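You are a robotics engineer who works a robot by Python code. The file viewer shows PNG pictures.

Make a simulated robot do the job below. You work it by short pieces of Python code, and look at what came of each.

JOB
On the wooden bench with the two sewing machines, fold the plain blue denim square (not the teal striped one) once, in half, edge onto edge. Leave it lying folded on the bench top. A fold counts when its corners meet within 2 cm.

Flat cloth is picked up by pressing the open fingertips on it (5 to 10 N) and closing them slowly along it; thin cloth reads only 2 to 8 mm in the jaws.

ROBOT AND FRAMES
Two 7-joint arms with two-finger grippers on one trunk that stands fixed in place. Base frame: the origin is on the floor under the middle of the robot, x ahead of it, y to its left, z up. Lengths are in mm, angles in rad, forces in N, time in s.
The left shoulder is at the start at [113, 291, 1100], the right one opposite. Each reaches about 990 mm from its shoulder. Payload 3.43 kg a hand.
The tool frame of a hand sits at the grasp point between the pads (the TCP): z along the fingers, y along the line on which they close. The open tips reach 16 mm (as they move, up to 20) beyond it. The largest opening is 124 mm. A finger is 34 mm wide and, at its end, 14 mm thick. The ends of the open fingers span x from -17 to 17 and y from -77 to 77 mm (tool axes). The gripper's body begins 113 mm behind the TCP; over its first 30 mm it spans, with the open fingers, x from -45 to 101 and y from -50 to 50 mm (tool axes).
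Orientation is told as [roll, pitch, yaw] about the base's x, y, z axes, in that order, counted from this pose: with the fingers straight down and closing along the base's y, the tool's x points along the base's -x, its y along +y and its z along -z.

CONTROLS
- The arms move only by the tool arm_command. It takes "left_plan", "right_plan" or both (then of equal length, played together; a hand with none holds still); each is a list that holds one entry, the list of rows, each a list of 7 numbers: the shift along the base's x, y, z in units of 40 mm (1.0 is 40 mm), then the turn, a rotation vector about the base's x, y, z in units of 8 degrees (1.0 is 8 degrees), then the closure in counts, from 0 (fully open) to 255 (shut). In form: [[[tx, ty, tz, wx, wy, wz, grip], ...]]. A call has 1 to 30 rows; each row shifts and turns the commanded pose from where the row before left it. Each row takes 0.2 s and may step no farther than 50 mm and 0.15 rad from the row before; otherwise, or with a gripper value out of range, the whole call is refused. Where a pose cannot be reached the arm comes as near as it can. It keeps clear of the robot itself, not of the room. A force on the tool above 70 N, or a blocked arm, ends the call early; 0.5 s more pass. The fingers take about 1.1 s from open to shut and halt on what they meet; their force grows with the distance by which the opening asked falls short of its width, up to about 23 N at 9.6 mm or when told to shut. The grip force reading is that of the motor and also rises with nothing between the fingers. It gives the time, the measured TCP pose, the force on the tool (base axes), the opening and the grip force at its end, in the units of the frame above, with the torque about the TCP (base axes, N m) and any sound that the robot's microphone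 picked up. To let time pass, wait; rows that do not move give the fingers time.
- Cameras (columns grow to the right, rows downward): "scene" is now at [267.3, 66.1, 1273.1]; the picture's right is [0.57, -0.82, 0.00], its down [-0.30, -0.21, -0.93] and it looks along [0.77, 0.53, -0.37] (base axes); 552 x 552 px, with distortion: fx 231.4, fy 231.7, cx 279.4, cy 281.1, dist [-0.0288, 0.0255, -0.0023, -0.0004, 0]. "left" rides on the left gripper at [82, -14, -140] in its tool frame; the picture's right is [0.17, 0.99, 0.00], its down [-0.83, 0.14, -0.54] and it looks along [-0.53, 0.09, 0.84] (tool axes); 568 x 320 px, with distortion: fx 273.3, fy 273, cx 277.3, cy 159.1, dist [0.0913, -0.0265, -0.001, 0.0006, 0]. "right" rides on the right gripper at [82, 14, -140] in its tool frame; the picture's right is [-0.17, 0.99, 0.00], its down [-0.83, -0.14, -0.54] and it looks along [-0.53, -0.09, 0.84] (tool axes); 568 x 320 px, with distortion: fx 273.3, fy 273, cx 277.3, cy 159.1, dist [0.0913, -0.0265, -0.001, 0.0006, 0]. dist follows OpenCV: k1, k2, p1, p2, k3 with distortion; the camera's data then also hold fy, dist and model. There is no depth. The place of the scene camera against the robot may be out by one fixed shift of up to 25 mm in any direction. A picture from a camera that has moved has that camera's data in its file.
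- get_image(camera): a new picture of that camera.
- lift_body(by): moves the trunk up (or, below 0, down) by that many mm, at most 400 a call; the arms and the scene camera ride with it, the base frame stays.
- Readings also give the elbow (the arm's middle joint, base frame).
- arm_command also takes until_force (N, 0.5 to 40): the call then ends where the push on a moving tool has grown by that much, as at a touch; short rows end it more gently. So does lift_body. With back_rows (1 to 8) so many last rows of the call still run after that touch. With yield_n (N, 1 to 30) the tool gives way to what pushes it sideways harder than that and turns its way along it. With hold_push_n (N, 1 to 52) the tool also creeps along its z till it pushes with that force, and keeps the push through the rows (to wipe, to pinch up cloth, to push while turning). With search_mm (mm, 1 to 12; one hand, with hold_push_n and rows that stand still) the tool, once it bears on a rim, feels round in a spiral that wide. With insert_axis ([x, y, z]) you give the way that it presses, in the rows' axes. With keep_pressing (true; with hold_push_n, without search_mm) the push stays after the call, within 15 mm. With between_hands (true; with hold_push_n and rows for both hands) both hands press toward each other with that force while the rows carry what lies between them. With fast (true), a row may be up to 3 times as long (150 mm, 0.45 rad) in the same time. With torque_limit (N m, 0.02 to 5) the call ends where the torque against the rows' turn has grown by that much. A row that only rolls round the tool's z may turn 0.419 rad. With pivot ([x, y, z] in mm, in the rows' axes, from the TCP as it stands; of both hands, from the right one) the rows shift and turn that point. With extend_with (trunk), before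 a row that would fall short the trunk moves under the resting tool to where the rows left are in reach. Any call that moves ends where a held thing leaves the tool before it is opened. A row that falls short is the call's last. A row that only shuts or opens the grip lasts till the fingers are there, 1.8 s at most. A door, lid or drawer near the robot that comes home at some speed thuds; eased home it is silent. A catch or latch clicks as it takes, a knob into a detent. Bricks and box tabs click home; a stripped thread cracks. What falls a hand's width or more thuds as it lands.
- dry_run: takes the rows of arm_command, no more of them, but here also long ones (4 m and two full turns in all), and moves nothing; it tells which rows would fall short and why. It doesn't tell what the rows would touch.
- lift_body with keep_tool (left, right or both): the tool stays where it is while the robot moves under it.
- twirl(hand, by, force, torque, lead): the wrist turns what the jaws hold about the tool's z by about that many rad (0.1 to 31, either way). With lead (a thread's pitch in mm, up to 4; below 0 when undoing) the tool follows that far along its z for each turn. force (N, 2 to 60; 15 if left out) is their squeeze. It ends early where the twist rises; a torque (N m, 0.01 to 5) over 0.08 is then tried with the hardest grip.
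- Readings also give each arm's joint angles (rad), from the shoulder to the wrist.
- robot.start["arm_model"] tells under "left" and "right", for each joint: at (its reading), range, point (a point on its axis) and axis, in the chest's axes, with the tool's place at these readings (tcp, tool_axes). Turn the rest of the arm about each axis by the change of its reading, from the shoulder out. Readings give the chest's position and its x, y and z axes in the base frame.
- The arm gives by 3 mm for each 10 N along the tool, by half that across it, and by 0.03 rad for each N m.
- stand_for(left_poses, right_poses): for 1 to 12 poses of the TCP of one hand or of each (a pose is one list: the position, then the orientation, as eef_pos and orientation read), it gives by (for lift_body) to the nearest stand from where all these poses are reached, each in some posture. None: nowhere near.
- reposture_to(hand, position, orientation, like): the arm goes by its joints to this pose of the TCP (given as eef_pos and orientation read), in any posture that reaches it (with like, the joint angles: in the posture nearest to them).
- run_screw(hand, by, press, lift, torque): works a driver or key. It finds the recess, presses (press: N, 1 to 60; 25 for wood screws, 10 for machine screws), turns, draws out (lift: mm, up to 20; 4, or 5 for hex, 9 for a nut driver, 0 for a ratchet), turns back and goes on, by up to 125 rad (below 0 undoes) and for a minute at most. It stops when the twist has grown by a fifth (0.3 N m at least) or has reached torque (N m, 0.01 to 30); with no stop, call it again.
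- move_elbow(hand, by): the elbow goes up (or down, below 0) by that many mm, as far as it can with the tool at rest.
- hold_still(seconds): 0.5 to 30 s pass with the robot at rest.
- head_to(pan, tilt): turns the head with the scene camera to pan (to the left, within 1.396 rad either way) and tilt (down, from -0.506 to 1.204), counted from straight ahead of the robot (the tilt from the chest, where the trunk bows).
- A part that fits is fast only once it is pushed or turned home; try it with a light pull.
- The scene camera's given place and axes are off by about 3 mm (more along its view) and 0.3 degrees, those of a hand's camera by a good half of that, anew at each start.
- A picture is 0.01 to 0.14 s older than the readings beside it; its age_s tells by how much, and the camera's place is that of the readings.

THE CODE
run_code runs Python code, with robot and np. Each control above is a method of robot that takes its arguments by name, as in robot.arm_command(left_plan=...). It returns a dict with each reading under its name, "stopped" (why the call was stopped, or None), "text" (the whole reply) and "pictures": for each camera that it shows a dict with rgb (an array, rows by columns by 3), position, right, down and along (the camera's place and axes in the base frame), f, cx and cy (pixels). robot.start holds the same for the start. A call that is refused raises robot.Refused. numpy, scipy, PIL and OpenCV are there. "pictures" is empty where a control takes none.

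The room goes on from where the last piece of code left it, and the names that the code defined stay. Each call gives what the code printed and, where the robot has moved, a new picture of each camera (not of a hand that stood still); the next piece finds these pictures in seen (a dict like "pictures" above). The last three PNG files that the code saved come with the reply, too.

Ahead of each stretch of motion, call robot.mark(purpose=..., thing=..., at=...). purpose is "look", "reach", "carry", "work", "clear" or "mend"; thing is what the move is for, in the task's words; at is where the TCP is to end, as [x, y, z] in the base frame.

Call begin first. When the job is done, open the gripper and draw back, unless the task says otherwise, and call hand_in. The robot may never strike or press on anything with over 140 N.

Request:
begin()

```text
The code runs in /workdir/runs/start0.
time_s: 0.0
left_eef_pos: [426.6, 568.0, 979.9]
left_orientation: [0.0, 0.001, -0.001]
left_ft_force: [1.0, 0.7, 0.5]
left_torque: [0.0, 0.03, -0.02]
left_finger_gap: 123.9
left_grip_force: 0.0
left_joint angles: [0.681, 2.18, 0.058, 1.99, -1.361, 0.581, 2.066]
left_elbow: [142.3, 608.1, 1322.5]
right_eef_pos: [510.6, 46.8, 984.2]
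right_orientation: [-0.001, 0.0, 0.0]
right_ft_force: [-0.6, -0.4, 0.1]
right_torque: [0.06, -0.01, 0.0]
right_finger_gap: 123.9
right_grip_force: 0.1
right_joint angles: [2.946, -0.087, -1.843, 1.585, -1.213, 0.705, -3.011]
right_elbow: [408.8, -226.1, 1343.8]
trunk travel left (down, up): [-250.0, 341.0]
chest position: [97.4, -0.1, 1112.6]
chest axes: [[0.7883, 0.0002, -0.6153], [-0.0002, 1.0, 0.0], [0.6153, 0.0001, 0.7883]]
head pan, tilt: [0.606, 0.375]
at 0 s; pictures: scene, right, left
```

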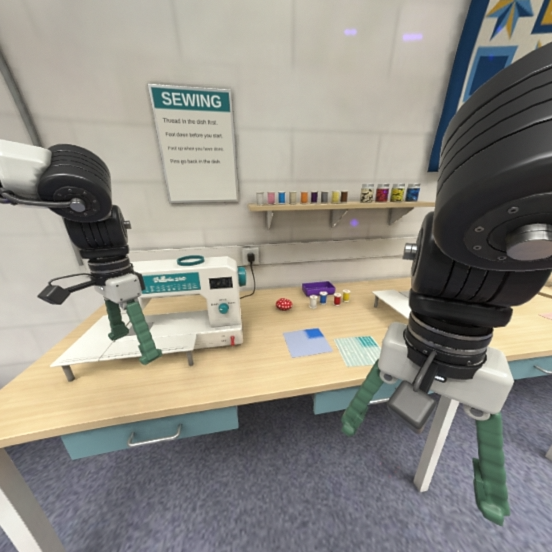

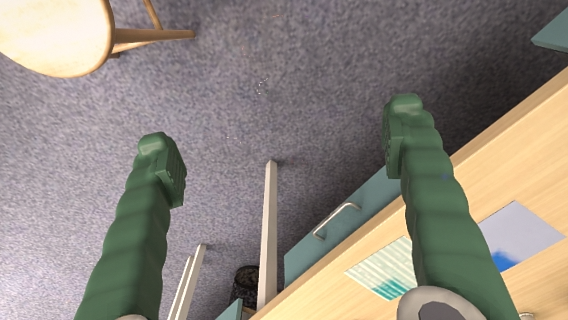

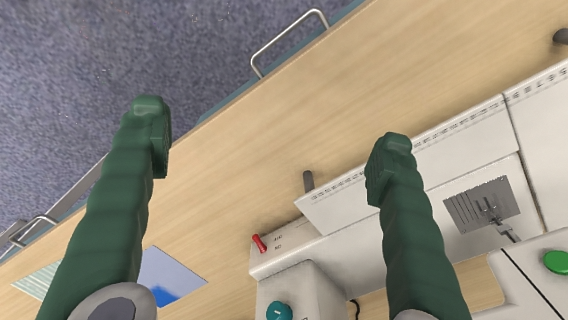

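```python
import cv2, json
from PIL import Image
S=robot.start
print(S.keys())
for k,p in S['pictures'].items():
    print(k,{a:(b if a!='rgb' else b.shape) for a,b in p.items()})
def up(p,box,s,name):
    im=Image.fromarray(p['rgb']).crop(box); im=im.resize((im.width*s,im.height*s),Image.BICUBIC); im.save(name)
P=S['pictures']
up(P['scene'],(250,270,410,390),7,'a.png')
up(P['right'],(440,170,568,320),6,'b.png')
up(P['left'],(100,210,260,320),6,'c.png')
print(S['arm_model'])
```

```text
dict_keys(['stopped', 'text', 'time_s', 'left_eef_pos', 'left_orientation', 'left_ft_force', 'left_torque', 'left_finger_gap', 'left_grip_force', 'left_joint angles', 'left_elbow', 'right_eef_pos', 'right_orientation', 'right_ft_force', 'right_torque', 'right_finger_gap', 'right_grip_force', 'right_joint angles', 'right_elbow', 'trunk travel left (down, up)', 'chest position', 'chest axes', 'head pan, tilt', 'pictures', 'arm_model'])
scene {'position': array([ 267.3,   66.1, 1273.1]), 'right': array([ 0.5691, -0.8223,  0.    ]), 'down': array([-0.3016, -0.2087, -0.9303]), 'along': array([ 0.765 ,  0.5294, -0.3668]), 'f': 231.4, 'cx': 279.4, 'cy': 281.1, 'fy': 231.7, 'dist': array([-0.0288,  0.0255, -0.0023, -0.0004,  0.    ]), 'model': 'radial', 'age_s': 0.03, 'rgb': (552, 552, 3)}
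right {'position': array([ 428.2,   61. , 1123.5]), 'right': array([ 1.651e-01,  9.862e-01, -8.000e-04]), 'down': array([ 0.8303, -0.1385,  0.5399]), 'along': array([ 0.5324, -0.0897, -0.8418]), 'f': 273.3, 'cx': 277.3, 'cy': 159.1, 'fy': 273.0, 'dist': array([ 0.0913, -0.0265, -0.001 ,  0.0006,  0.    ]), 'model': 'radial', 'age_s': 0.041, 'rgb': (320, 568, 3)}
left {'position': array([ 344.5,  553.5, 1120. ]), 'right': array([-1.664e-01,  9.860e-01,  3.000e-04]), 'down': array([0.8306, 0.1401, 0.5391]), 'along': array([ 0.5316,  0.0899, -0.8423]), 'f': 273.3, 'cx': 277.3, 'cy': 159.1, 'fy': 273.0, 'dist': array([ 0.0913, -0.0265, -0.001 ,  0.0006,  0.    ]), 'model': 'radial', 'age_s': 0.04, 'rgb': (320, 568, 3)}
{'left': {'at': [0.68033, 2.18044, 0.05777, 1.99037, -1.36101, 0.58154, 2.06612], 'range': [[-1.15192, 2.96706], [-0.40143, 2.56563], [-2.56563, 2.56563], [0.03491, 2.51327], [-1.46608, 1.46608], [-2.00713, 2.00713], [-3.00197, 3.00197]], 'point': [[20.0, 216.0, 0.0], [20.0, 291.0, 0.0], [-21.6, 385.6, 51.4], [-94.6, 605.4, 192.6], [132.3, 528.9, 331.4], [190.1, 567.7, 291.5], [223.9, 567.7, 248.1]], 'axis': [[0.0, -1.0, 0.0], [0.7774, 0.0, 0.6291], [0.3602, -0.8199, -0.4451], [0.5598, 0.5716, -0.5999], [0.0249, -0.7353, -0.6773], [-0.6935, 0.4752, -0.5415], [-0.6153, 0.0001, 0.7883]], 'slides': [False, False, False, False, False, False, False], 'tcp': [340.8, 567.6, 98.3], 'tool_axes': [[-0.7883, -0.0001, -0.6153], [0.0, 1.0, -0.0002], [0.6153, -0.0001, -0.7883]]}, 'right': {'at': [2.94612, -0.08762, -1.84237, 1.58389, -1.21318, 0.70441, -3.00999], 'range': [[-1.15192, 2.96706], [-0.40143, 2.56563], [-2.56563, 2.56563], [0.03491, 2.51327], [-1.46608, 1.46608], [-2.00713, 2.00713], [-3.00197, 3.00197]], 'point': [[20.0, -216.1, 0.0], [20.0, -291.0, 0.0], [42.3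, -280.9, 112.8], [102.4, -226.5, 371.7], [175.8, 40.2, 362.4], [254.1, 47.1, 346.0], [288.0, 47.1, 302.6]], 'axis': [[0.0, -1.0, 0.0], [0.981, 0.0, -0.1942], [0.1935, 0.0875, 0.9772], [-0.9496, 0.2673, 0.164], [0.1967, 0.1001, 0.9753], [-0.1036, 0.9913, -0.0808], [0.6156, 0.0, -0.788]], 'slides': [False, False, False, False, False, False, False], 'tcp': [404.9, 47.1, 152.9], 'tool_axes': [[-0.788, -0.0001, -0.6156], [-0.0001, 1.0, 0.0], [0.6156, 0.0, -0.788]]}}
at 0 s; pictures: a.png, b.png, c.png
```

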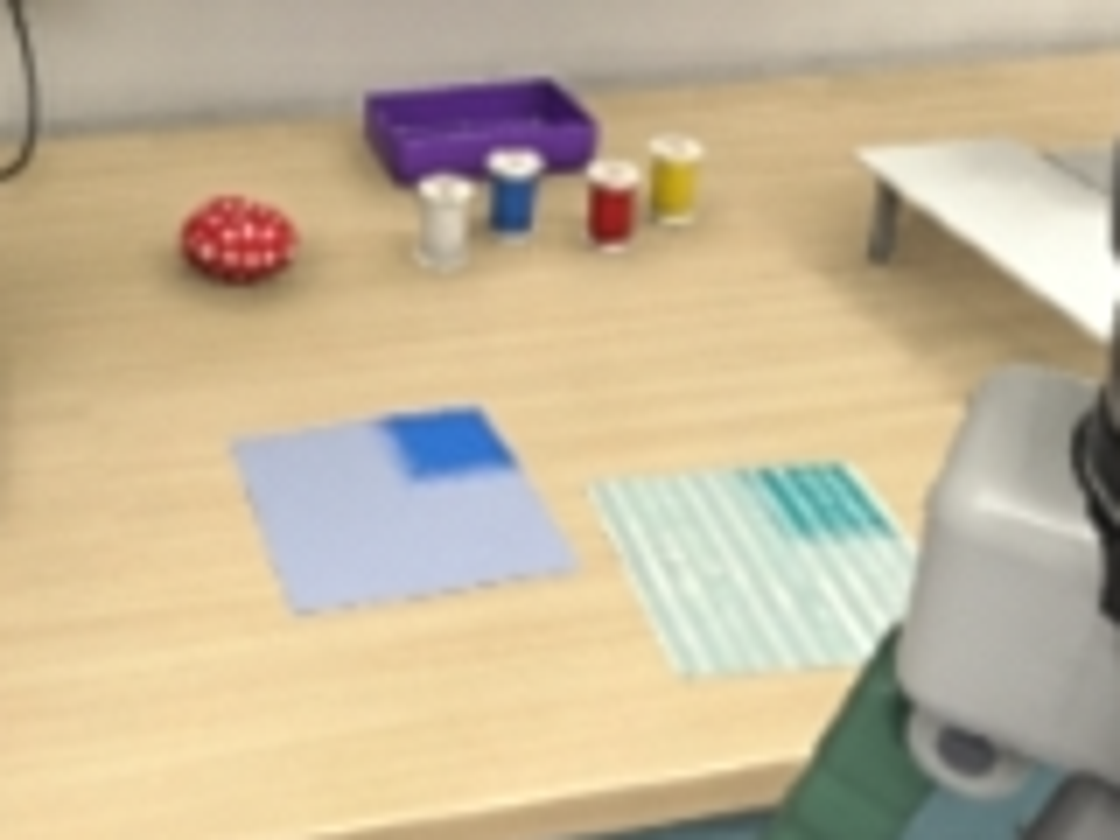

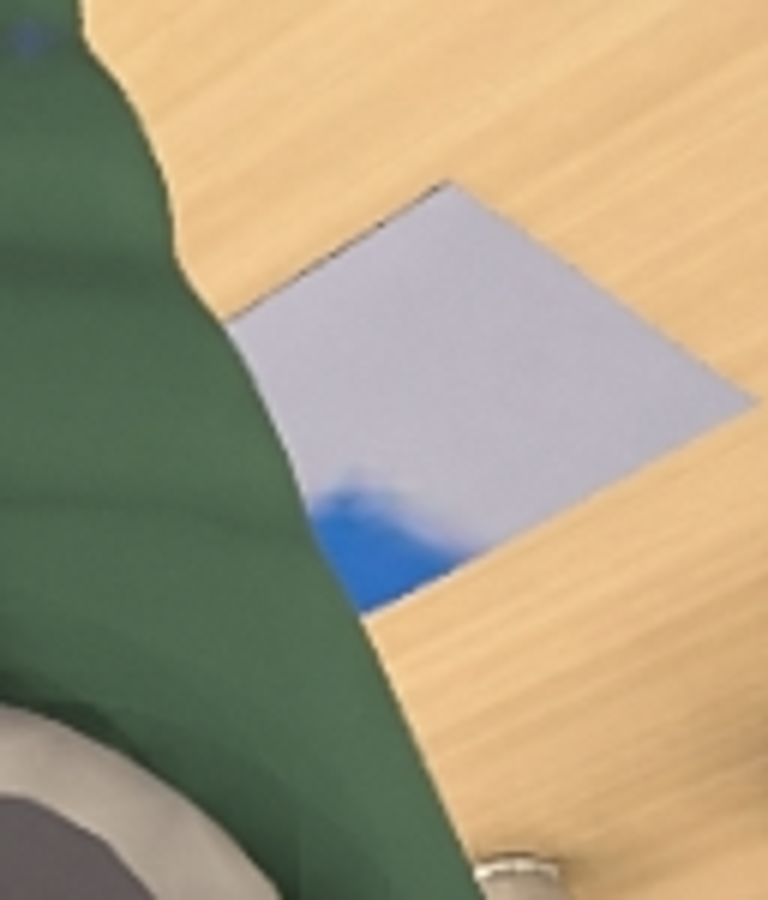

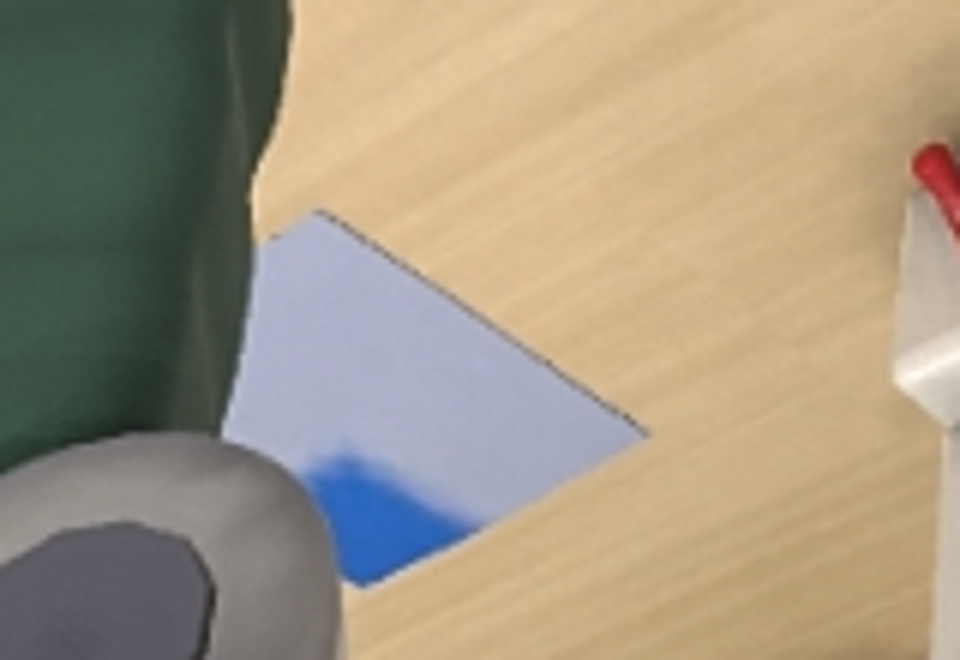

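```python
def ray(p,uv):
    K=np.array([[p['f'],0,p['cx']],[0,p['fy'],p['cy']],[0,0,1.]])
    n=cv2.undistortPoints(np.array([[uv]],float),K,np.array(p['dist'],float))[0,0]
    d=n[0]*np.array(p['right'])+n[1]*np.array(p['down'])+np.array(p['along'])
    return np.array(p['position'],float),d/np.linalg.norm(d)
def onz(p,uv,z):
    o,d=ray(p,uv); return o+d*(z-o[2])/d[2]
def tri(rs):
    A=np.zeros((3,3));b=np.zeros(3)
    for o,d in rs:
        M=np.eye(3)-np.outer(d,d);A+=M;b+=M@o
    x=np.linalg.solve(A,b)
    return x,[round(float(np.linalg.norm(np.cross(x-o,d))),1) for o,d in rs]
def proj(p,X):
    X=np.atleast_2d(np.array(X,float))-np.array(p['position'])
    c=np.stack([X@p['right'],X@p['down'],X@p['along']],1)
    K=np.array([[p['f'],0,p['cx']],[0,p['fy'],p['cy']],[0,0,1.]])
    return cv2.projectPoints(c,np.zeros(3),np.zeros(3),K,np.array(p['dist'],float))[0][:,0]
def un(x,y,x0,y0,s): return (x0+(x+.5)/s-.5,y0+(y+.5)/s-.5)
sc={'FL':un(232,443,250,270,7),'FR':un(480,405,250,270,7),'NR':un(580,570,250,270,7),'NL':un(296,612,250,270,7)}
rc={'NL':un(448,179,440,170,6),'FL':un(760,402,440,170,6)}
lc={'NL':un(318,209,100,210,6),'FL':un(652,434,100,210,6),'FR':un(363,590,100,210,6)}
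for k in ['NL','FL']:
    print(k,tri([ray(P['right'],rc[k]),ray(P['left'],lc[k])]),tri([ray(P['right'],rc[k]),ray(P['left'],lc[k]),ray(P['scene'],sc[k])]))
print(tri([ray(P['left'],lc['FR']),ray(P['scene'],sc['FR'])]))
for z in (740,750,760,770):
    print(z)
    for k in sc: print(k,onz(P['scene'],sc[k],z).round(), onz(P['left'],lc[k],z).round() if k in lc else '', onz(P['right'],rc[k],z).round() if k in rc else '')
```

```text
NL (array([797.47227772, 391.71607935, 763.13578803]), [0.1, 0.1]) (array([800.03248497, 389.3691134 , 760.04084856]), [4.2, 1.4, 5.2])
FL (array([900.61415957, 498.79852185, 762.90578069]), [0.7, 0.7]) (array([903.66152675, 496.53072987, 758.66256706]), [5.4, 2.1, 7.3])
(array([1017.86316412,  393.85625823,  756.13023167]), [1.9, 1.9])
740
FL [921. 502. 740.] [935. 495. 740.] [932. 527. 740.]
FR [1038.  403.  740.] [1052.  386.  740.] 
NR [928. 293. 740.]  
NL [819. 396. 740.] [827. 381. 740.] [821. 413. 740.]
750
FL [909. 494. 750.] [919. 497. 750.] [919. 515. 750.]
FR [1023.  396.  750.] [1033.  391.  750.] 
NR [916. 289. 750.]  
NL [809. 390. 750.] [814. 386. 750.] [811. 404. 750.]
760
FL [897. 486. 760.] [904. 498. 760.] [906. 503. 760.]
FR [1009.  390.  760.] [1015.  395.  760.] 
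NR [903. 285. 760.]  
NL [798. 383. 760.] [801. 390. 760.] [801. 395. 760.]
770
FL [884. 478. 770.] [888. 500. 770.] [893. 491. 770.]
FR [994. 384. 770.] [996. 400. 770.] 
NR [891. 280. 770.]  
NL [788. 377. 770.] [789. 395. 770.] [791. 386. 770.]
at 0 s; pictures: none, as the robot has not moved
```

```python
up(P['scene'],(110,230,330,390),5,'a.png')
up(P['left'],(220,150,440,320),5,'b.png')
up(P['right'],(320,200,460,320),6,'c.png')
yaw=np.radians(45.8)
poses=[[860,435,778,0,0,yaw],[905,392,850,0,0,yaw],[957,343,785,0,0,yaw]]
try: print(robot.stand_for(left_poses=poses))
except Exception as e: print(e)
for p in poses:
    try: print(robot.stand_for(left_poses=[p])['text'])
    except Exception as e: print(e)
```

```text
{'stopped': None, 'text': 'by: None', 'by': None, 'pictures': {}}
by: None
by: None
by: None
at 0 s; pictures: scene, a.png, b.png, c.png
```

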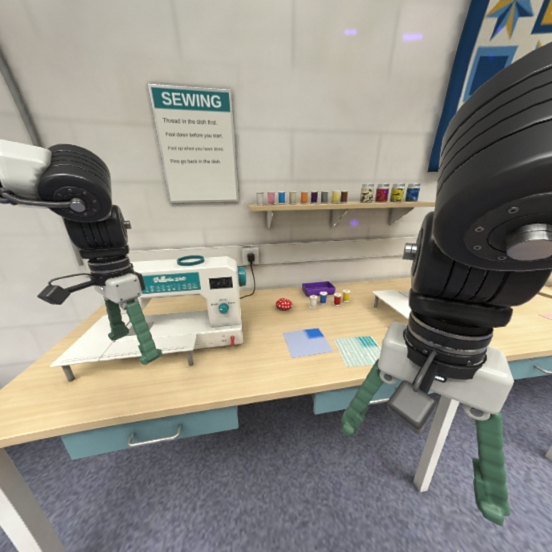

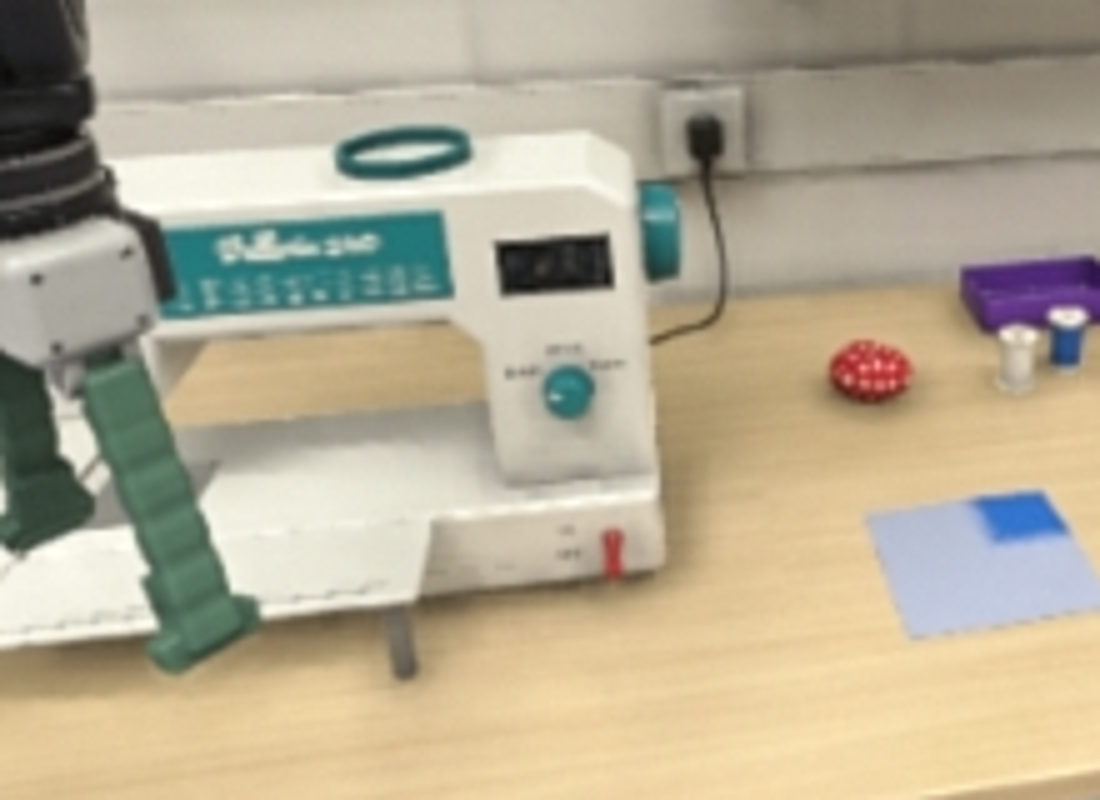

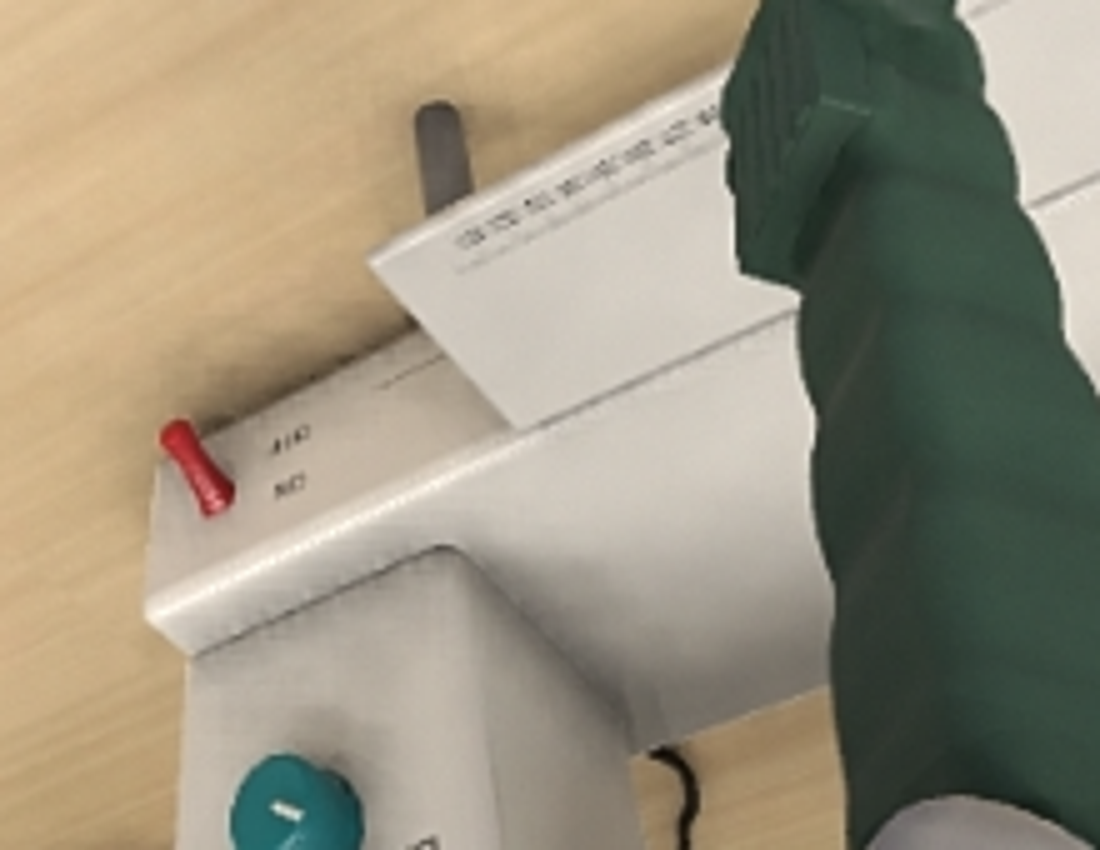

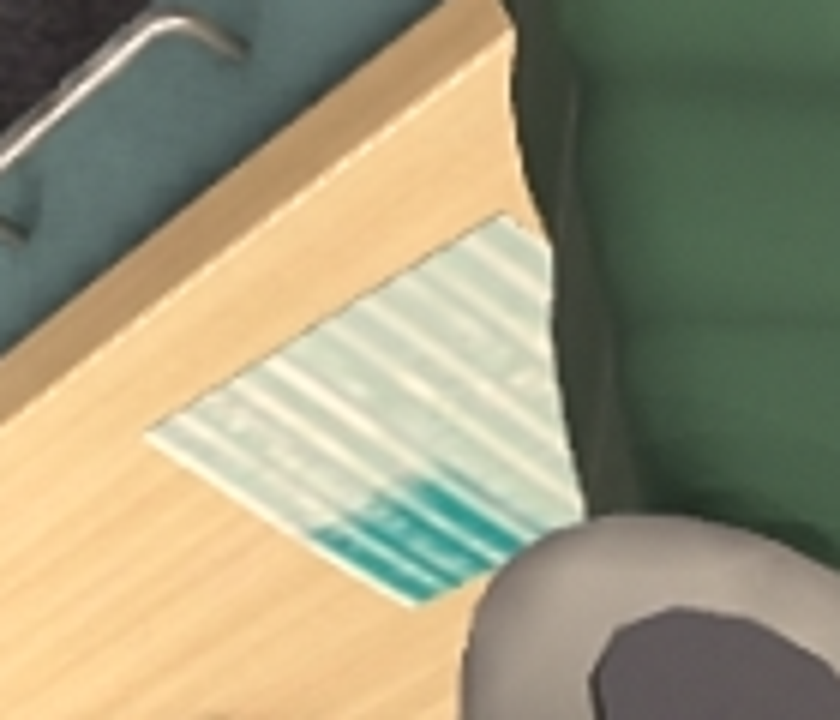

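```python
from scipy.spatial.transform import Rotation as Rot
R0=np.diag([-1.,1,-1])
def R_of(o): return Rot.from_euler('xyz',o).as_matrix()@R0
def o_of(R): return Rot.from_matrix(R@R0.T).as_euler('xyz')
def sf(p,o):
    return robot.stand_for(left_poses=[list(map(float,p))+list(map(float,o))])['by']
for name,p in [('near',(851,341,778)),('left',(860,435,778)),('right',(957,343,785)),('far',(945,437,778))]:
    out=[]
    for t in (0,5,10,15,20,25,30,35,40,45):
        o=[0,-np.radians(t),yaw]
        out.append((t,sf(p,o)))
    print(name,out)
print(R_of([0,-np.radians(30),yaw]))
for x in (700,750,780,800,820,840):
    print(x,sf((x,400,778),[0,0,yaw]))
```

```text
near [(0, None), (5, -100.0), (10, -200.0), (15, -200.0), (20, -200.0), (25, -100.0), (30, -100.0), (35, -100.0), (40, -200.0), (45, -100.0)]
left [(0, None), (5, -200.0), (10, -200.0), (15, -200.0), (20, -200.0), (25, -200.0), (30, -200.0), (35, -100.0), (40, -200.0), (45, -100.0)]
right [(0, None), (5, None), (10, None), (15, None), (20, None), (25, None), (30, None), (35, -200.0), (40, -200.0), (45, -200.0)]
far [(0, None), (5, None), (10, None), (15, None), (20, None), (25, None), (30, -200.0), (35, -200.0), (40, -200.0), (45, -200.0)]
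[[-6.03762690e-01 -7.16910608e-01  3.48582551e-01]
 [-6.20862798e-01  6.97165103e-01  3.58455304e-01]
 [-5.00000000e-01 -2.77555756e-17 -8.66025404e-01]]
700 -100.0
750 -100.0
780 -100.0
800 -200.0
820 None
840 None
at 0 s; pictures: scene
```

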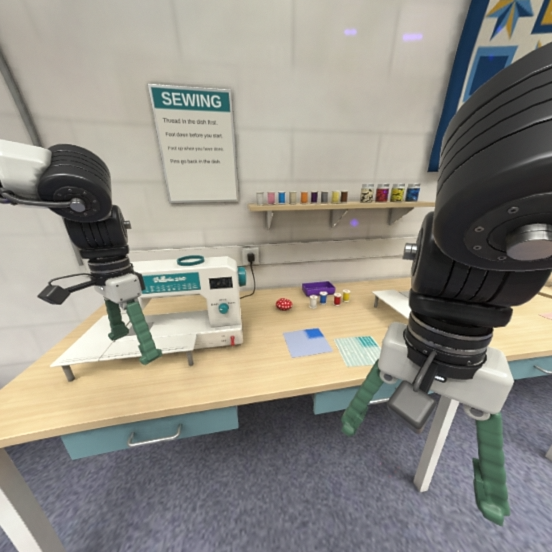

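```python
up(P['scene'],(330,340,530,540),5,'a.png')
up(P['right'],(110,80,460,230),3,'b.png')
up(P['left'],(100,80,450,230),3,'c.png')
Z=762
for n,p,uv in [('edge1','right',un(0,425,320,200,6)),('edge2','right',un(510,35,320,200,6)),('edge3','right',(567,82)),('edgeL','left',(170,146)),('edgeL2','left',(370,0)),
  ('tealNL','right',un(505,212,320,200,6)),('tealNR','right',un(143,434,320,200,6)),('tealFR','right',un(415,607,320,200,6)),
  ('tealFL','scene',un(588,482,250,270,7)),('mach corner','left',un(160,460,220,150,5)),('mach corner','scene',un(665,570,110,230,5)),
  ('pin','scene',un(240,275,250,270,7)),('spool','scene',un(443,262,250,270,7)),('spool','scene',un(610,245,250,270,7)),('leg','scene',un(880,260,250,270,7))]:
    print(n,onz(P[p],uv,Z).round())
print(tri([ray(P['left'],un(148,612,220,150,5)),ray(P['scene'],un(660,488,110,230,5))]))
print(tri([ray(P['left'],un(370,260,220,150,5)),ray(P['scene'],un(418,597,110,230,5))]))
for uv in [un(590,180,110,230,5),un(680,230,110,230,5)]:
    o,d=ray(P['scene'],uv)
    for r in (750,800,850): print((o+d*r).round(),end=' ')
    print()
```

```text
edge1 [944.  64. 762.]
edge2 [787. 223. 762.]
edge3 [603. 400. 762.]
edgeL [574. 430. 762.]
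edgeL2 [348. 658. 762.]
tealNL [861. 226. 762.]
tealNR [956. 112. 762.]
tealFR [1071.  207.  762.]
tealFL [971. 309. 762.]
mach corner [763. 574. 762.]
mach corner [757. 565. 762.]
pin [1058.  588.  762.]
spool [1150.  486.  762.]
spool [1237.  403.  762.]
leg [1319.  244.  762.]
(array([768.54973302, 575.83678023, 821.44151375]), [0.9, 0.9])
(array([600.21047309, 620.72874165, 816.91028272]), [3.3, 3.3])
[ 748.  597. 1051.] [ 780.  633. 1036.] [ 812.  668. 1021.] 
[ 778.  552. 1017.] [ 813.  584. 1000.] [847. 616. 983.]
at 0 s; pictures: a.png, b.png, c.png
```

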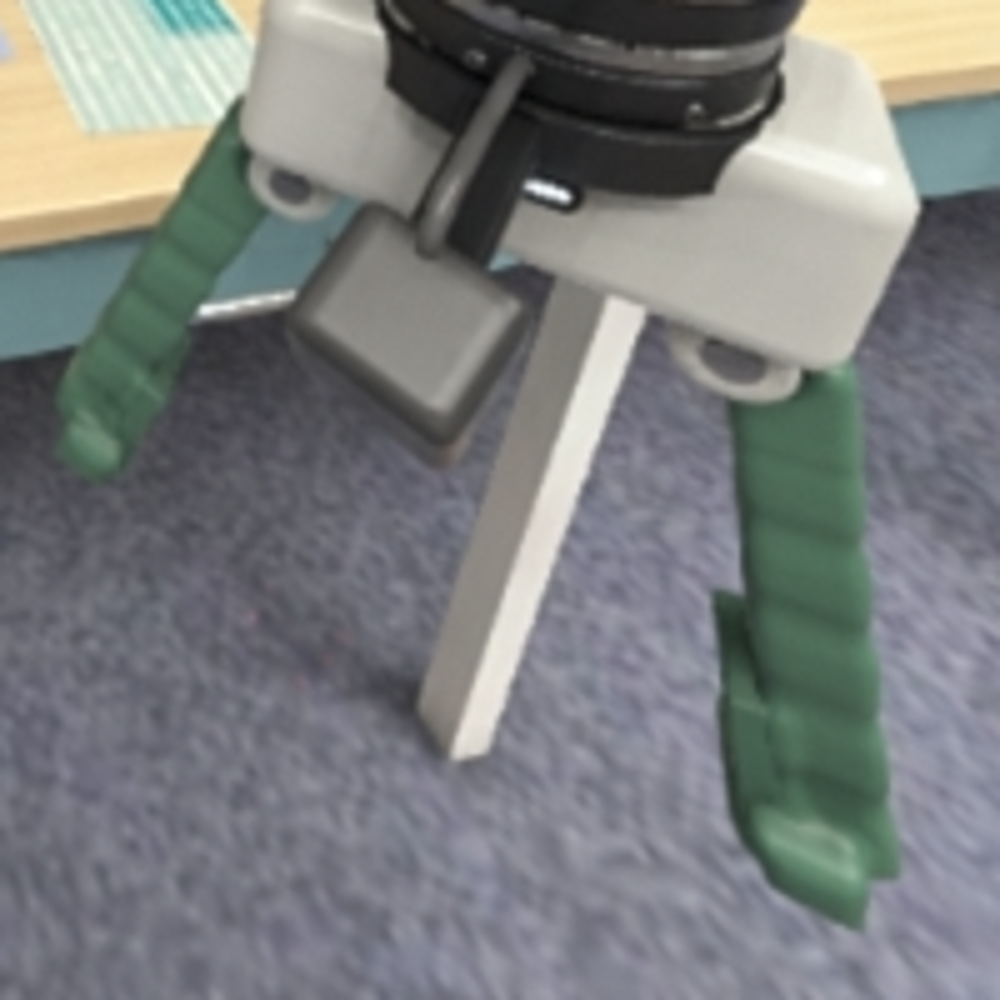

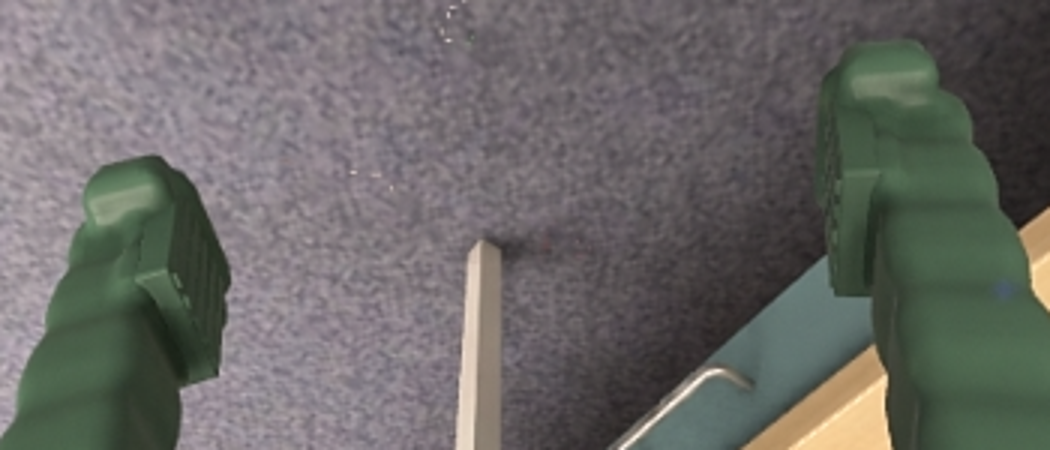

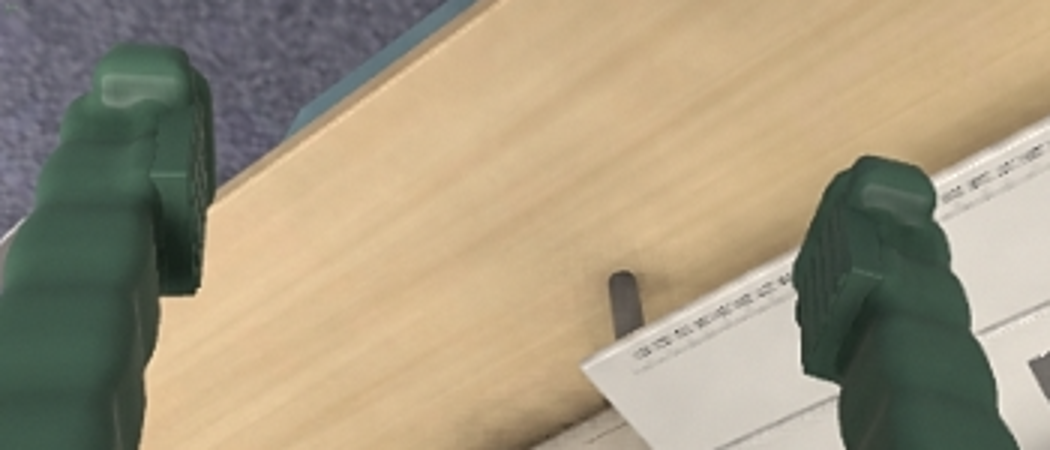

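```python
from scipy.optimize import least_squares
AM=S['arm_model']['left']
def fk(q,cp,ca,pts=False):
    Rm=np.eye(3);t=np.zeros(3);out=[]
    for i in range(7):
        a=np.array(AM['axis'][i]);a/=np.linalg.norm(a);p=np.array(AM['point'][i])
        out.append(Rm@p+t)
        Ri=Rot.from_rotvec(a*(q[i]-AM['at'][i])).as_matrix()
        t=Rm@(p-Ri@p)+t;Rm=Rm@Ri
    C=np.array(ca).T
    pos=C@(Rm@np.array(AM['tcp'])+t)+np.array(cp);Rt=C@Rm@np.array(AM['tool_axes']).T
    if pts: return pos,Rt,[C@o+np.array(cp) for o in out]
    return pos,Rt
cp0,ca0=S['chest position'],S['chest axes'];q0=np.array(S['left_joint angles'])
p,Rt,pts=fk(q0,cp0,ca0,True);print(p,Rt.round(3),np.round(pts))
for q4 in (0.035,0.1,0.2,0.3,0.4,0.5,0.7,1.0):
    q=q0.copy();q[3]=q4;_,_,pts=fk(q,cp0,ca0,True);print(q4,np.linalg.norm(pts[5]-pts[1]).round(1),np.linalg.norm(pts[4]-pts[1]).round(1))
for t in (25,28,30,32,35,38):
    print(t,[sf((942,358,785),[0,-np.radians(t),yaw]) for _ in range(1)],sf((935,365,785),[0,-np.radians(t),yaw]),sf((935,365,785),o_of(R_of([0,-np.radians(t),yaw])@np.diag([-1,-1,1]))))
```

```text
[426.7136731  567.67410205 980.6051183 ] [[-1.    -0.     0.001]
 [-0.     1.    -0.   ]
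 [-0.001 -0.    -1.   ]] [[ 113.  216. 1100.]
 [ 113.  291. 1100.]
 [ 112.  386. 1166.]
 [ 141.  605. 1323.]
 [ 405.  529. 1293.]
 [ 426.  568. 1226.]
 [ 426.  568. 1171.]]
0.035 682.0 660.7
0.1 683.3 662.1
0.2 684.0 662.9
0.3 683.1 662.0
0.4 680.5 659.6
0.5 676.3 655.6
0.7 662.9 642.8
1.0 630.9 612.0
25 [None] -200.0 -200.0
28 [-200.0] -200.0 -200.0
30 [-200.0] -200.0 -200.0
32 [-200.0] -200.0 -200.0
35 [-200.0] -200.0 -200.0
38 [-200.0] -200.0 -200.0
at 0 s; pictures: scene
```

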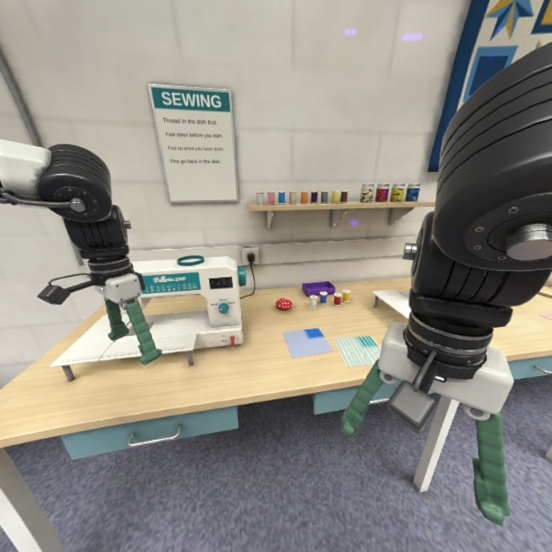

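```python
last=S
def cur(r=None):
    r=r or last
    return np.array(r['left_eef_pos'],float),R_of(r['left_orientation'])
def rows_from(poses,grips,start):
    p,R=start;rows=[]
    for (pn,Rn),g in zip(poses,grips):
        rows.append([*((np.array(pn)-p)/40),*(Rot.from_matrix(Rn@R.T).as_rotvec()/np.radians(8)),float(g)])
        p,R=np.array(pn,float),Rn
    return [[[float(v) for v in r] for r in rows]]
def ease(n):
    u=np.arange(1,n+1)/n
    return 0.5*u+0.5*(0.5-0.5*np.cos(np.pi*u))
def line(a,b,n,e=True):
    rv=Rot.from_matrix(b[1]@a[1].T).as_rotvec()
    us=ease(n) if e else np.arange(1,n+1)/n
    return [(a[0]+(np.array(b[0])-a[0])*u,Rot.from_rotvec(rv*u).as_matrix()@a[1]) for u in us]
def show(r):
    for k in ['stopped','time_s','left_eef_pos','left_orientation','left_ft_force','left_torque','left_finger_gap','left_grip_force','left_joint angles','left_elbow']:
        print(k,r.get(k))
Rg=R_of([0,-np.radians(30),yaw])
tgt=(np.array([835,315,1055.]),Rg)
n=14
plan1=rows_from(line(cur(),tgt,n),np.linspace(12,170,n),cur())
print(np.round(plan1[0],2))
print(robot.dry_run(left_plan=plan1)['text'])
print(onz(P['right'],(50,20),480),onz(P['right'],(195,35),0))
```

```text
[[ 4.3000e-01 -2.7000e-01  8.0000e-02  6.0000e-02 -1.5000e-01  2.3000e-01
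   1.2000e+01]
 [ 5.5000e-01 -3.4000e-01  1.0000e-01  8.0000e-02 -1.9000e-01  3.0000e-01
   2.4150e+01]
 [ 6.7000e-01 -4.1000e-01  1.2000e-01  1.0000e-01 -2.3000e-01  3.7000e-01
   3.6310e+01]
 [ 7.7000e-01 -4.8000e-01  1.4000e-01  1.1000e-01 -2.7000e-01  4.2000e-01
   4.8460e+01]
 [ 8.5000e-01 -5.3000e-01  1.6000e-01  1.2000e-01 -3.0000e-01  4.7000e-01
   6.0620e+01]
 [ 9.0000e-01 -5.6000e-01  1.7000e-01  1.3000e-01 -3.1000e-01  5.0000e-01
   7.2770e+01]
 [ 9.3000e-01 -5.8000e-01  1.7000e-01  1.4000e-01 -3.2000e-01  5.1000e-01
   8.4920e+01]
 [ 9.3000e-01 -5.8000e-01  1.7000e-01  1.4000e-01 -3.2000e-01  5.1000e-01
   9.7080e+01]
 [ 9.0000e-01 -5.6000e-01  1.7000e-01  1.3000e-01 -3.1000e-01  5.0000e-01
   1.0923e+02]
 [ 8.5000e-01 -5.3000e-01  1.6000e-01  1.2000e-01 -3.0000e-01  4.7000e-01
   1.2138e+02]
 [ 7.7000e-01 -4.8000e-01  1.4000e-01  1.1000e-01 -2.7000e-01  4.2000e-01
   1.3354e+02]
 [ 6.7000e-01 -4.1000e-01  1.2000e-01  1.0000e-01 -2.3000e-01  3.7000e-01
   1.4569e+02]
 [ 5.5000e-01 -3.4000e-01  1.0000e-01  8.0000e-02 -1.9000e-01  3.0000e-01
   1.5785e+02]
 [ 4.3000e-01 -2.7000e-01  8.0000e-02  6.0000e-02 -1.5000e-01  2.3000e-01
   1.7000e+02]]
left hand would fall short: row 9, 10, 11, 12, 13, 14 (row 9: joint 2, 5 at its end (1 is at the shoulder); short by 8.0 mm and 0.017 rad; another posture of the arm reaches the last pose; with extend_with the robot looks for a place from which the rows are in reach)
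[ 430.27913335 -405.87230095  480.        ] [ 548.30977623 -269.88533401    0.        ]
at 0 s; pictures: scene
```

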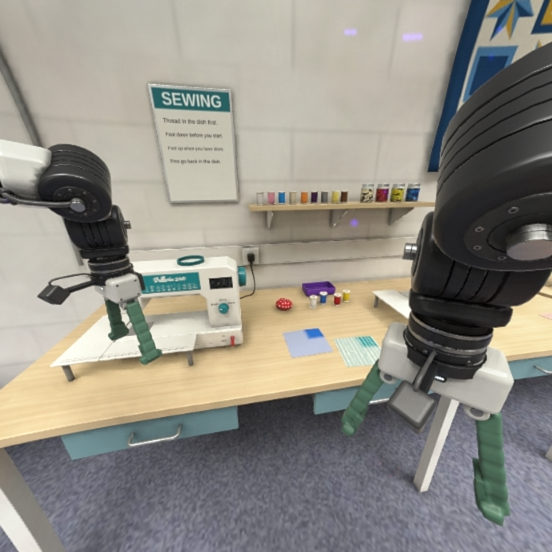

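```python
rng=np.random.default_rng(0)
lo,hi=np.array(AM['range']).T
def ik(p,R,cp,ca,qi,reg=0.0):
    def f(q):
        a,b=fk(q,cp,ca)
        return np.r_[(a-p)/200,Rot.from_matrix(b@R.T).as_rotvec(),reg*(q-qi)]
    s=least_squares(f,np.clip(qi,lo+1e-3,hi-1e-3),bounds=(lo,hi),max_nfev=60)
    return s.x,np.linalg.norm(s.fun[:6])
def chest(x,z,pitch):
    c,s=np.cos(np.radians(pitch)),np.sin(np.radians(pitch))
    return [x,0,z],[[c,0,-s],[0,1,0],[s,0,c]]
def fam(p,R,cp,ca,n=30):
    out=[]
    for i in range(n):
        q,e=ik(np.array(p,float),R,cp,ca,rng.uniform(lo,hi))
        if e<2e-3: out.append(q)
    out.sort(key=lambda q:q[2])
    for q in out: print(q.round(2),'elbow',fk(q,cp,ca,True)[2][3].round(),'margin',np.minimum(q-lo,hi-q).min().round(2))
    return out
print('mid');_=fam(tgt[0],Rg,cp0,ca0,25)
cl=chest(180,912,58)
print('grasp');_=fam((938,362,786),Rg,*cl,25)
```

```text
mid
[ 2.76  0.02 -2.3   0.63 -1.46  0.36  2.86] elbow [ 457.  275. 1275.] margin 0.01
[ 2.76  0.02 -2.3   0.63 -1.46  0.36  2.85] elbow [ 457.  275. 1275.] margin 0.0
[ 2.76  0.02 -2.29  0.63 -1.46  0.36  2.85] elbow [ 457.  275. 1274.] margin 0.0
[ 2.61 -0.36  1.57  0.63  1.47  0.35 -1.12] elbow [ 458.  185. 1237.] margin 0.0
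[ 2.93 -0.37  2.5   1.07  0.56  0.86 -1.87] elbow [ 411.  170. 1315.] margin 0.03
grasp
[ 2.94  0.1  -2.08  0.48 -1.45  0.1   2.71] elbow [ 557.  300. 1016.] margin 0.01
[ 2.93  0.1  -2.04  0.47 -1.46  0.07  2.69] elbow [ 558.  300. 1014.] margin 0.0
[ 2.29  0.18 -0.53  1.03  0.46 -1.93  0.49] elbow [564. 345. 813.] margin 0.08
[ 2.29  0.18 -0.51  1.03  0.42 -1.93  0.52] elbow [564. 345. 812.] margin 0.08
[ 2.27  0.17 -0.43  1.06  0.21 -1.92  0.68] elbow [562. 344. 806.] margin 0.08
[ 2.26  0.15 -0.32  1.06 -0.08 -1.92  0.89] elbow [562. 340. 802.] margin 0.08
[ 2.26  0.15 -0.3   1.06 -0.13 -1.92  0.93] elbow [562. 339. 802.] margin 0.08
[ 2.26  0.15 -0.28  1.06 -0.18 -1.92  0.97] elbow [563. 338. 803.] margin 0.08
[ 2.8  -0.25  1.31  0.48  1.46  0.09 -1.04] elbow [560. 225. 985.] margin 0.01
[ 2.97 -0.33  1.94  0.81  1.08  0.56 -1.45] elbow [ 542.  195. 1024.] margin 0.0
at 0 s; pictures: none, as the robot has not moved
```

```python
def follow(poses,chests,q,verbose=True):
    out=[]
    for (p,R),c in zip(poses,chests):
        q,e=ik(np.array(p,float),R,*c,q,reg=0.003)
        out.append((q,e))
        if verbose: print(np.round(p),q.round(2),round(e,4),fk(q,*c,True)[2][3].round())
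    return out
us=np.linspace(0,1,6)
_=follow([cur()]*6,[chest(97.4+83*u,1112.6-200*u,38+20*u) for u in us],q0)
def best(p,R,c,n=12):
    res=[]
    for i in range(n):
        q,e=ik(np.array(p,float),R,*c,rng.uniform(lo,hi))
        if e>2e-3: continue
        def f(q):
            a,b=fk(q,*c)
            m=np.minimum(q-lo,hi-q)
            return np.r_[(a-p)/2,100*Rot.from_matrix(b@R.T).as_rotvec(),np.exp(-m/0.15)]
        q=least_squares(f,np.clip(q,lo+1e-3,hi-1e-3),bounds=(lo,hi),max_nfev=80).x
        if not any(np.abs(q-r).max()<0.3 for r in res): res.append(q)
    for q in res: print('  ',q.round(2),'elbow',fk(q,*c,True)[2][3].round(),'margin',np.minimum(q-lo,hi-q).min().round(2))
    return res
for t in (30,36,42):
    print(t);best(np.array((938,362,786.)),R_of([0,-np.radians(t),yaw]),cl)
```

```text
[427. 568. 980.] [ 0.68  2.18  0.06  1.99 -1.36  0.58  2.06] 0.0 [ 142.  605. 1323.]
[427. 568. 980.] [ 0.83  2.23  0.06  1.97 -1.43  0.67  2.01] 0.0 [ 139.  593. 1299.]
[427. 568. 980.] [ 0.96  2.32  0.03  1.94 -1.47  0.76  1.93] 0.0 [ 136.  573. 1282.]
[427. 568. 980.] [ 1.06  2.44 -0.02  1.89 -1.47  0.87  1.84] 0.0 [ 136.  541. 1271.]
[427. 568. 980.] [ 1.15  2.57 -0.09  1.83 -1.47  0.99  1.72] 0.0044 [ 139.  503. 1257.]
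[427. 568. 980.] [ 1.34  2.57 -0.1   1.84 -1.47  1.    1.72] 0.1381 [ 117.  503. 1210.]
30
   [ 2.45  0.08  0.05  0.65 -1.31 -1.95  1.91] elbow [575. 324. 876.] margin 0.06
   [ 2.26  0.16 -0.35  1.07 -0.   -1.92  0.83] elbow [562. 342. 803.] margin 0.08
   [ 2.86 -0.3   1.59  0.63  1.33  0.33 -1.2 ] elbow [554. 210. 998.] margin 0.11
   [ 2.46  0.1  -0.79  0.65  1.3  -1.95 -0.24] elbow [576. 305. 869.] margin 0.06
36
   [ 2.22  0.2  -0.43  1.16 -0.   -1.9   0.88] elbow [556. 354. 787.] margin 0.11
42
   [ 2.94  0.23 -1.92  0.87 -1.47 -0.29  2.95] elbow [ 552.  350. 1018.] margin 0.0
   [ 2.19  0.24 -0.52  1.24 -0.   -1.87  0.94] elbow [550. 368. 776.] margin 0.14
at 0 s; pictures: none, as the robot has not moved
```

```python
import time
t0=time.time()
def reach(el,level,lo_=700,hi_=1300):
    # tool along ray from the present shoulder, elevation el; returns the farthest TCP for which the stand is >= level
    d=np.array([np.cos(el),0,np.sin(el)]);o=[0,-(np.pi/2+el),0]
    for i in range(8):
        m=(lo_+hi_)/2;b=sf(np.array([113,291,1100])+d*m,o)
        if b is not None and level<=b<=0: lo_=m
        else: hi_=m
    return lo_,(np.array([113,291,1100])+d*(lo_-245)).round()
for lev in (0,-100,-200,-250):
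    for el in (-10,-35,-60):
        print(lev,el,reach(np.radians(el),lev),round(time.time()-t0))
        if time.time()-t0>80: break
```

```text
0 -10 (842.96875, array([702., 291., 996.])) 1
0 -35 (842.96875, array([603., 291., 757.])) 2
0 -60 (842.96875, array([412., 291., 582.])) 2
-100 -10 (882.8125, array([741., 291., 989.])) 3
-100 -35 (927.34375, array([672., 291., 709.])) 4
-100 -60 (953.125, array([467., 291., 487.])) 5
-200 -10 (1016.40625, array([873., 291., 966.])) 6
-200 -35 (1105.46875, array([818., 291., 606.])) 7
-200 -60 (1161.71875, array([571., 291., 306.])) 8
-250 -10 (1016.40625, array([873., 291., 966.])) 8
-250 -35 (1105.46875, array([818., 291., 606.])) 9
-250 -60 (1161.71875, array([571., 291., 306.])) 10
at 0 s; pictures: scene
```

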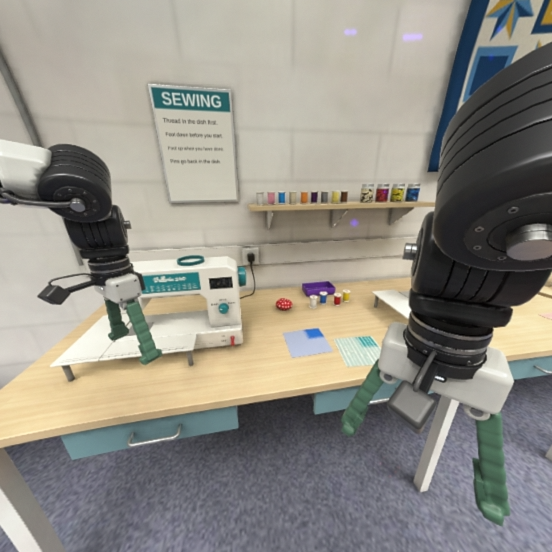

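```python
robot.mark(purpose="reach",thing="plain blue denim square",at=[938,362,786])
r=robot.lift_body(by=-200,keep_tool="left");last=r
print(r['text'])
```

```text
time_s: 2.6
left_eef_pos: [426.9, 567.9, 981.9]
left_orientation: [0.0, 0.001, -0.001]
left_ft_force: [0.2, -0.3, 0.7]
left_torque: [0.0, 0.03, 0.01]
left_finger_gap: 123.9
left_grip_force: 0.0
left_joint angles: [0.942, 2.513, -0.035, 1.819, -1.464, 0.941, 1.777]
left_elbow: [134.5, 520.3, 1264.3]
left hand out of reach, approached as far as the arm can: row 1
right_eef_pos: [510.4, 46.6, 850.0]
right_orientation: [-0.001, -0.002, 0.0]
right_ft_force: [0.0, -0.4, 0.4]
right_torque: [-0.02, 0.03, -0.02]
right_finger_gap: 123.9
right_grip_force: 0.1
right_joint angles: [2.96, -0.056, -1.59, 1.658, -1.454, 0.595, -2.969]
right_elbow: [468.3, -235.3, 1170.9]
trunk travel left (down, up): [-115.0, 476.0]
chest position: [139.0, 0.1, 966.6]
chest axes: [[0.708, 0.0, -0.7062], [0.0, 1.0, 0.0], [0.7062, 0.0, 0.708]]
head pan, tilt: [0.606, 0.375]
at 3 s; pictures: scene, right
```

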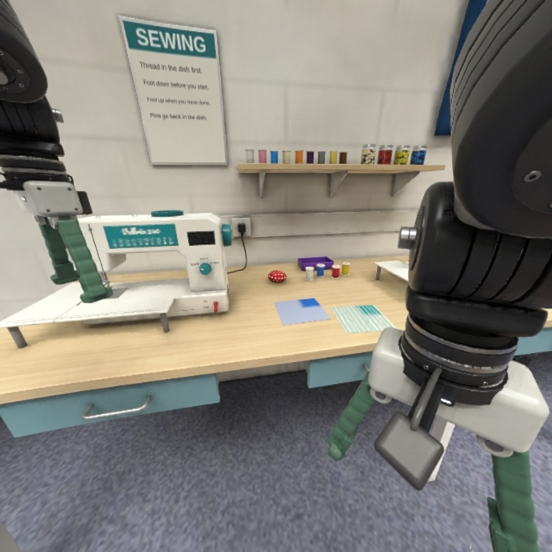

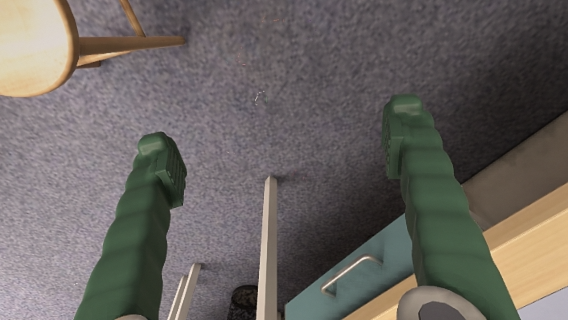

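```python
def reach2(el,level,lo_=700,hi_=1300):
    d=np.array([np.cos(el),0,np.sin(el)]);o=[0,-(np.pi/2+el),0];c=np.array([153,291,952.5])
    for i in range(9):
        m=(lo_+hi_)/2;b=sf(c+d*m,o)
        if b is not None and level<=b<=0: lo_=m
        else: hi_=m
    return round(lo_),(c+d*(lo_-245)).round(),sf(c+d*lo_,o)
for lev in (0,-120):
    for el in (10,-10,-35,-60): print(lev,el,reach2(np.radians(el),lev))
for t in (20,25,28,30,33,36,40): print(t,sf((938,362,786),[0,-np.radians(t),yaw]))
for c in [chest(139,966.6,44.9),chest(178,902,52),chest(205,855,58)]:
    print(c[0])
    for t in (30,38):
        print(t);best(np.array((938,362,786.)),R_of([0,-np.radians(t),yaw]),c,10)
```

```text
0 10 (951, array([ 848.,  291., 1075.]), 0.0)
0 -10 (845, array([744., 291., 848.]), 0.0)
0 -35 (845, array([645., 291., 608.]), 0.0)
0 -60 (845, array([453., 291., 433.]), 0.0)
-120 10 (953, array([ 850.,  291., 1075.]), -100.0)
-120 -10 (986, array([883., 291., 824.]), -100.0)
-120 -35 (1021, array([789., 291., 507.]), -100.0)
-120 -60 (1042, array([552., 291., 262.]), -100.0)
20 None
25 -100.0
28 -100.0
30 -100.0
33 -100.0
36 -100.0
40 -100.0
[139, 0, 966.6]
30
   [ 2.22  0.15 -0.34  0.53 -0.96 -1.58  1.73] elbow [536. 337. 933.] margin 0.43
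   [ 2.15  0.   -0.45  0.55  0.94 -1.59  0.03] elbow [536. 277. 904.] margin 0.4
   [ 2.58 -0.13  2.02  0.38  1.08  0.71 -1.27] elbow [ 531.  268. 1027.] margin 0.27
38
   [ 2.05  0.07 -0.62  0.77  0.98 -1.62  0.09] elbow [529. 298. 864.] margin 0.38
   [ 2.09  0.18 -0.38  0.81 -0.9  -1.65  1.72] elbow [529. 346. 882.] margin 0.36
   [ 2.75 -0.36  2.37  0.96  0.38  0.64 -1.88] elbow [ 502.  178. 1073.] margin 0.05
[178, 0, 902]
30
   [ 2.17  0.16 -0.35  1.06 -0.   -1.93  0.83] elbow [563. 341. 800.] margin 0.08
38
   [ 2.12  0.21 -0.46  1.18 -0.   -1.9   0.9 ] elbow [556. 357. 780.] margin 0.11
   [ 2.89  0.18 -2.06  0.79 -1.42 -0.08  2.91] elbow [ 548.  334. 1025.] margin 0.04
   [ 2.55 -0.4   0.99  0.78  1.44 -0.11 -1.11] elbow [553. 165. 929.] margin 0.0
[205, 0, 855]
30
38
at 3 s; pictures: scene
```

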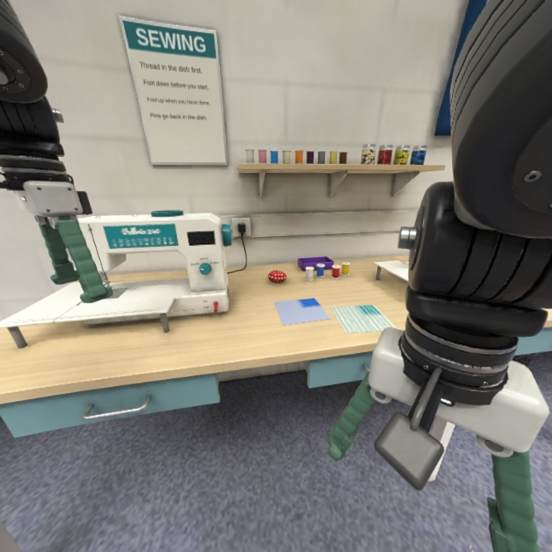

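```python
c1=(last['chest position'],last['chest axes']);q1=np.array(last['left_joint angles'])
print(fk(q1,*c1)[0])
sols={}
for t in (18,22,26,30,34):
    print(t);sols[t]=best(np.array((938,362,786.)),R_of([0,-np.radians(t),yaw]),c1,20)
```

```text
[425.18285529 568.00194549 980.39457021]
18
   [ 2.25  0.08 -0.19  0.43 -0.2  -1.66  0.95] elbow [538. 317. 942.] margin 0.34
22
   [ 2.21  0.02 -0.33  0.47  0.57 -1.64  0.3 ] elbow [538. 289. 927.] margin 0.36
   [ 2.24  0.11 -0.21  0.45 -0.6  -1.63  1.33] elbow [537. 328. 941.] margin 0.37
26
   [ 2.18  0.01 -0.39  0.51  0.78 -1.62  0.14] elbow [537. 282. 916.] margin 0.39
   [ 2.24  0.13 -0.27  0.48 -0.82 -1.6   1.56] elbow [537. 333. 940.] margin 0.41
30
   [ 2.22  0.15 -0.34  0.53 -0.96 -1.58  1.73] elbow [536. 337. 933.] margin 0.43
   [ 2.59 -0.13  2.02  0.38  1.07  0.71 -1.27] elbow [ 531.  268. 1027.] margin 0.27
   [ 2.14  0.01 -0.46  0.57  0.91 -1.61  0.06] elbow [536. 281. 900.] margin 0.4
34
   [ 2.1   0.03 -0.54  0.67  0.97 -1.61  0.05] elbow [533. 287. 881.] margin 0.39
   [ 2.11  0.16 -0.32  0.75 -0.83 -1.66  1.62] elbow [531. 341. 890.] margin 0.35
at 3 s; pictures: none, as the robot has not moved
```

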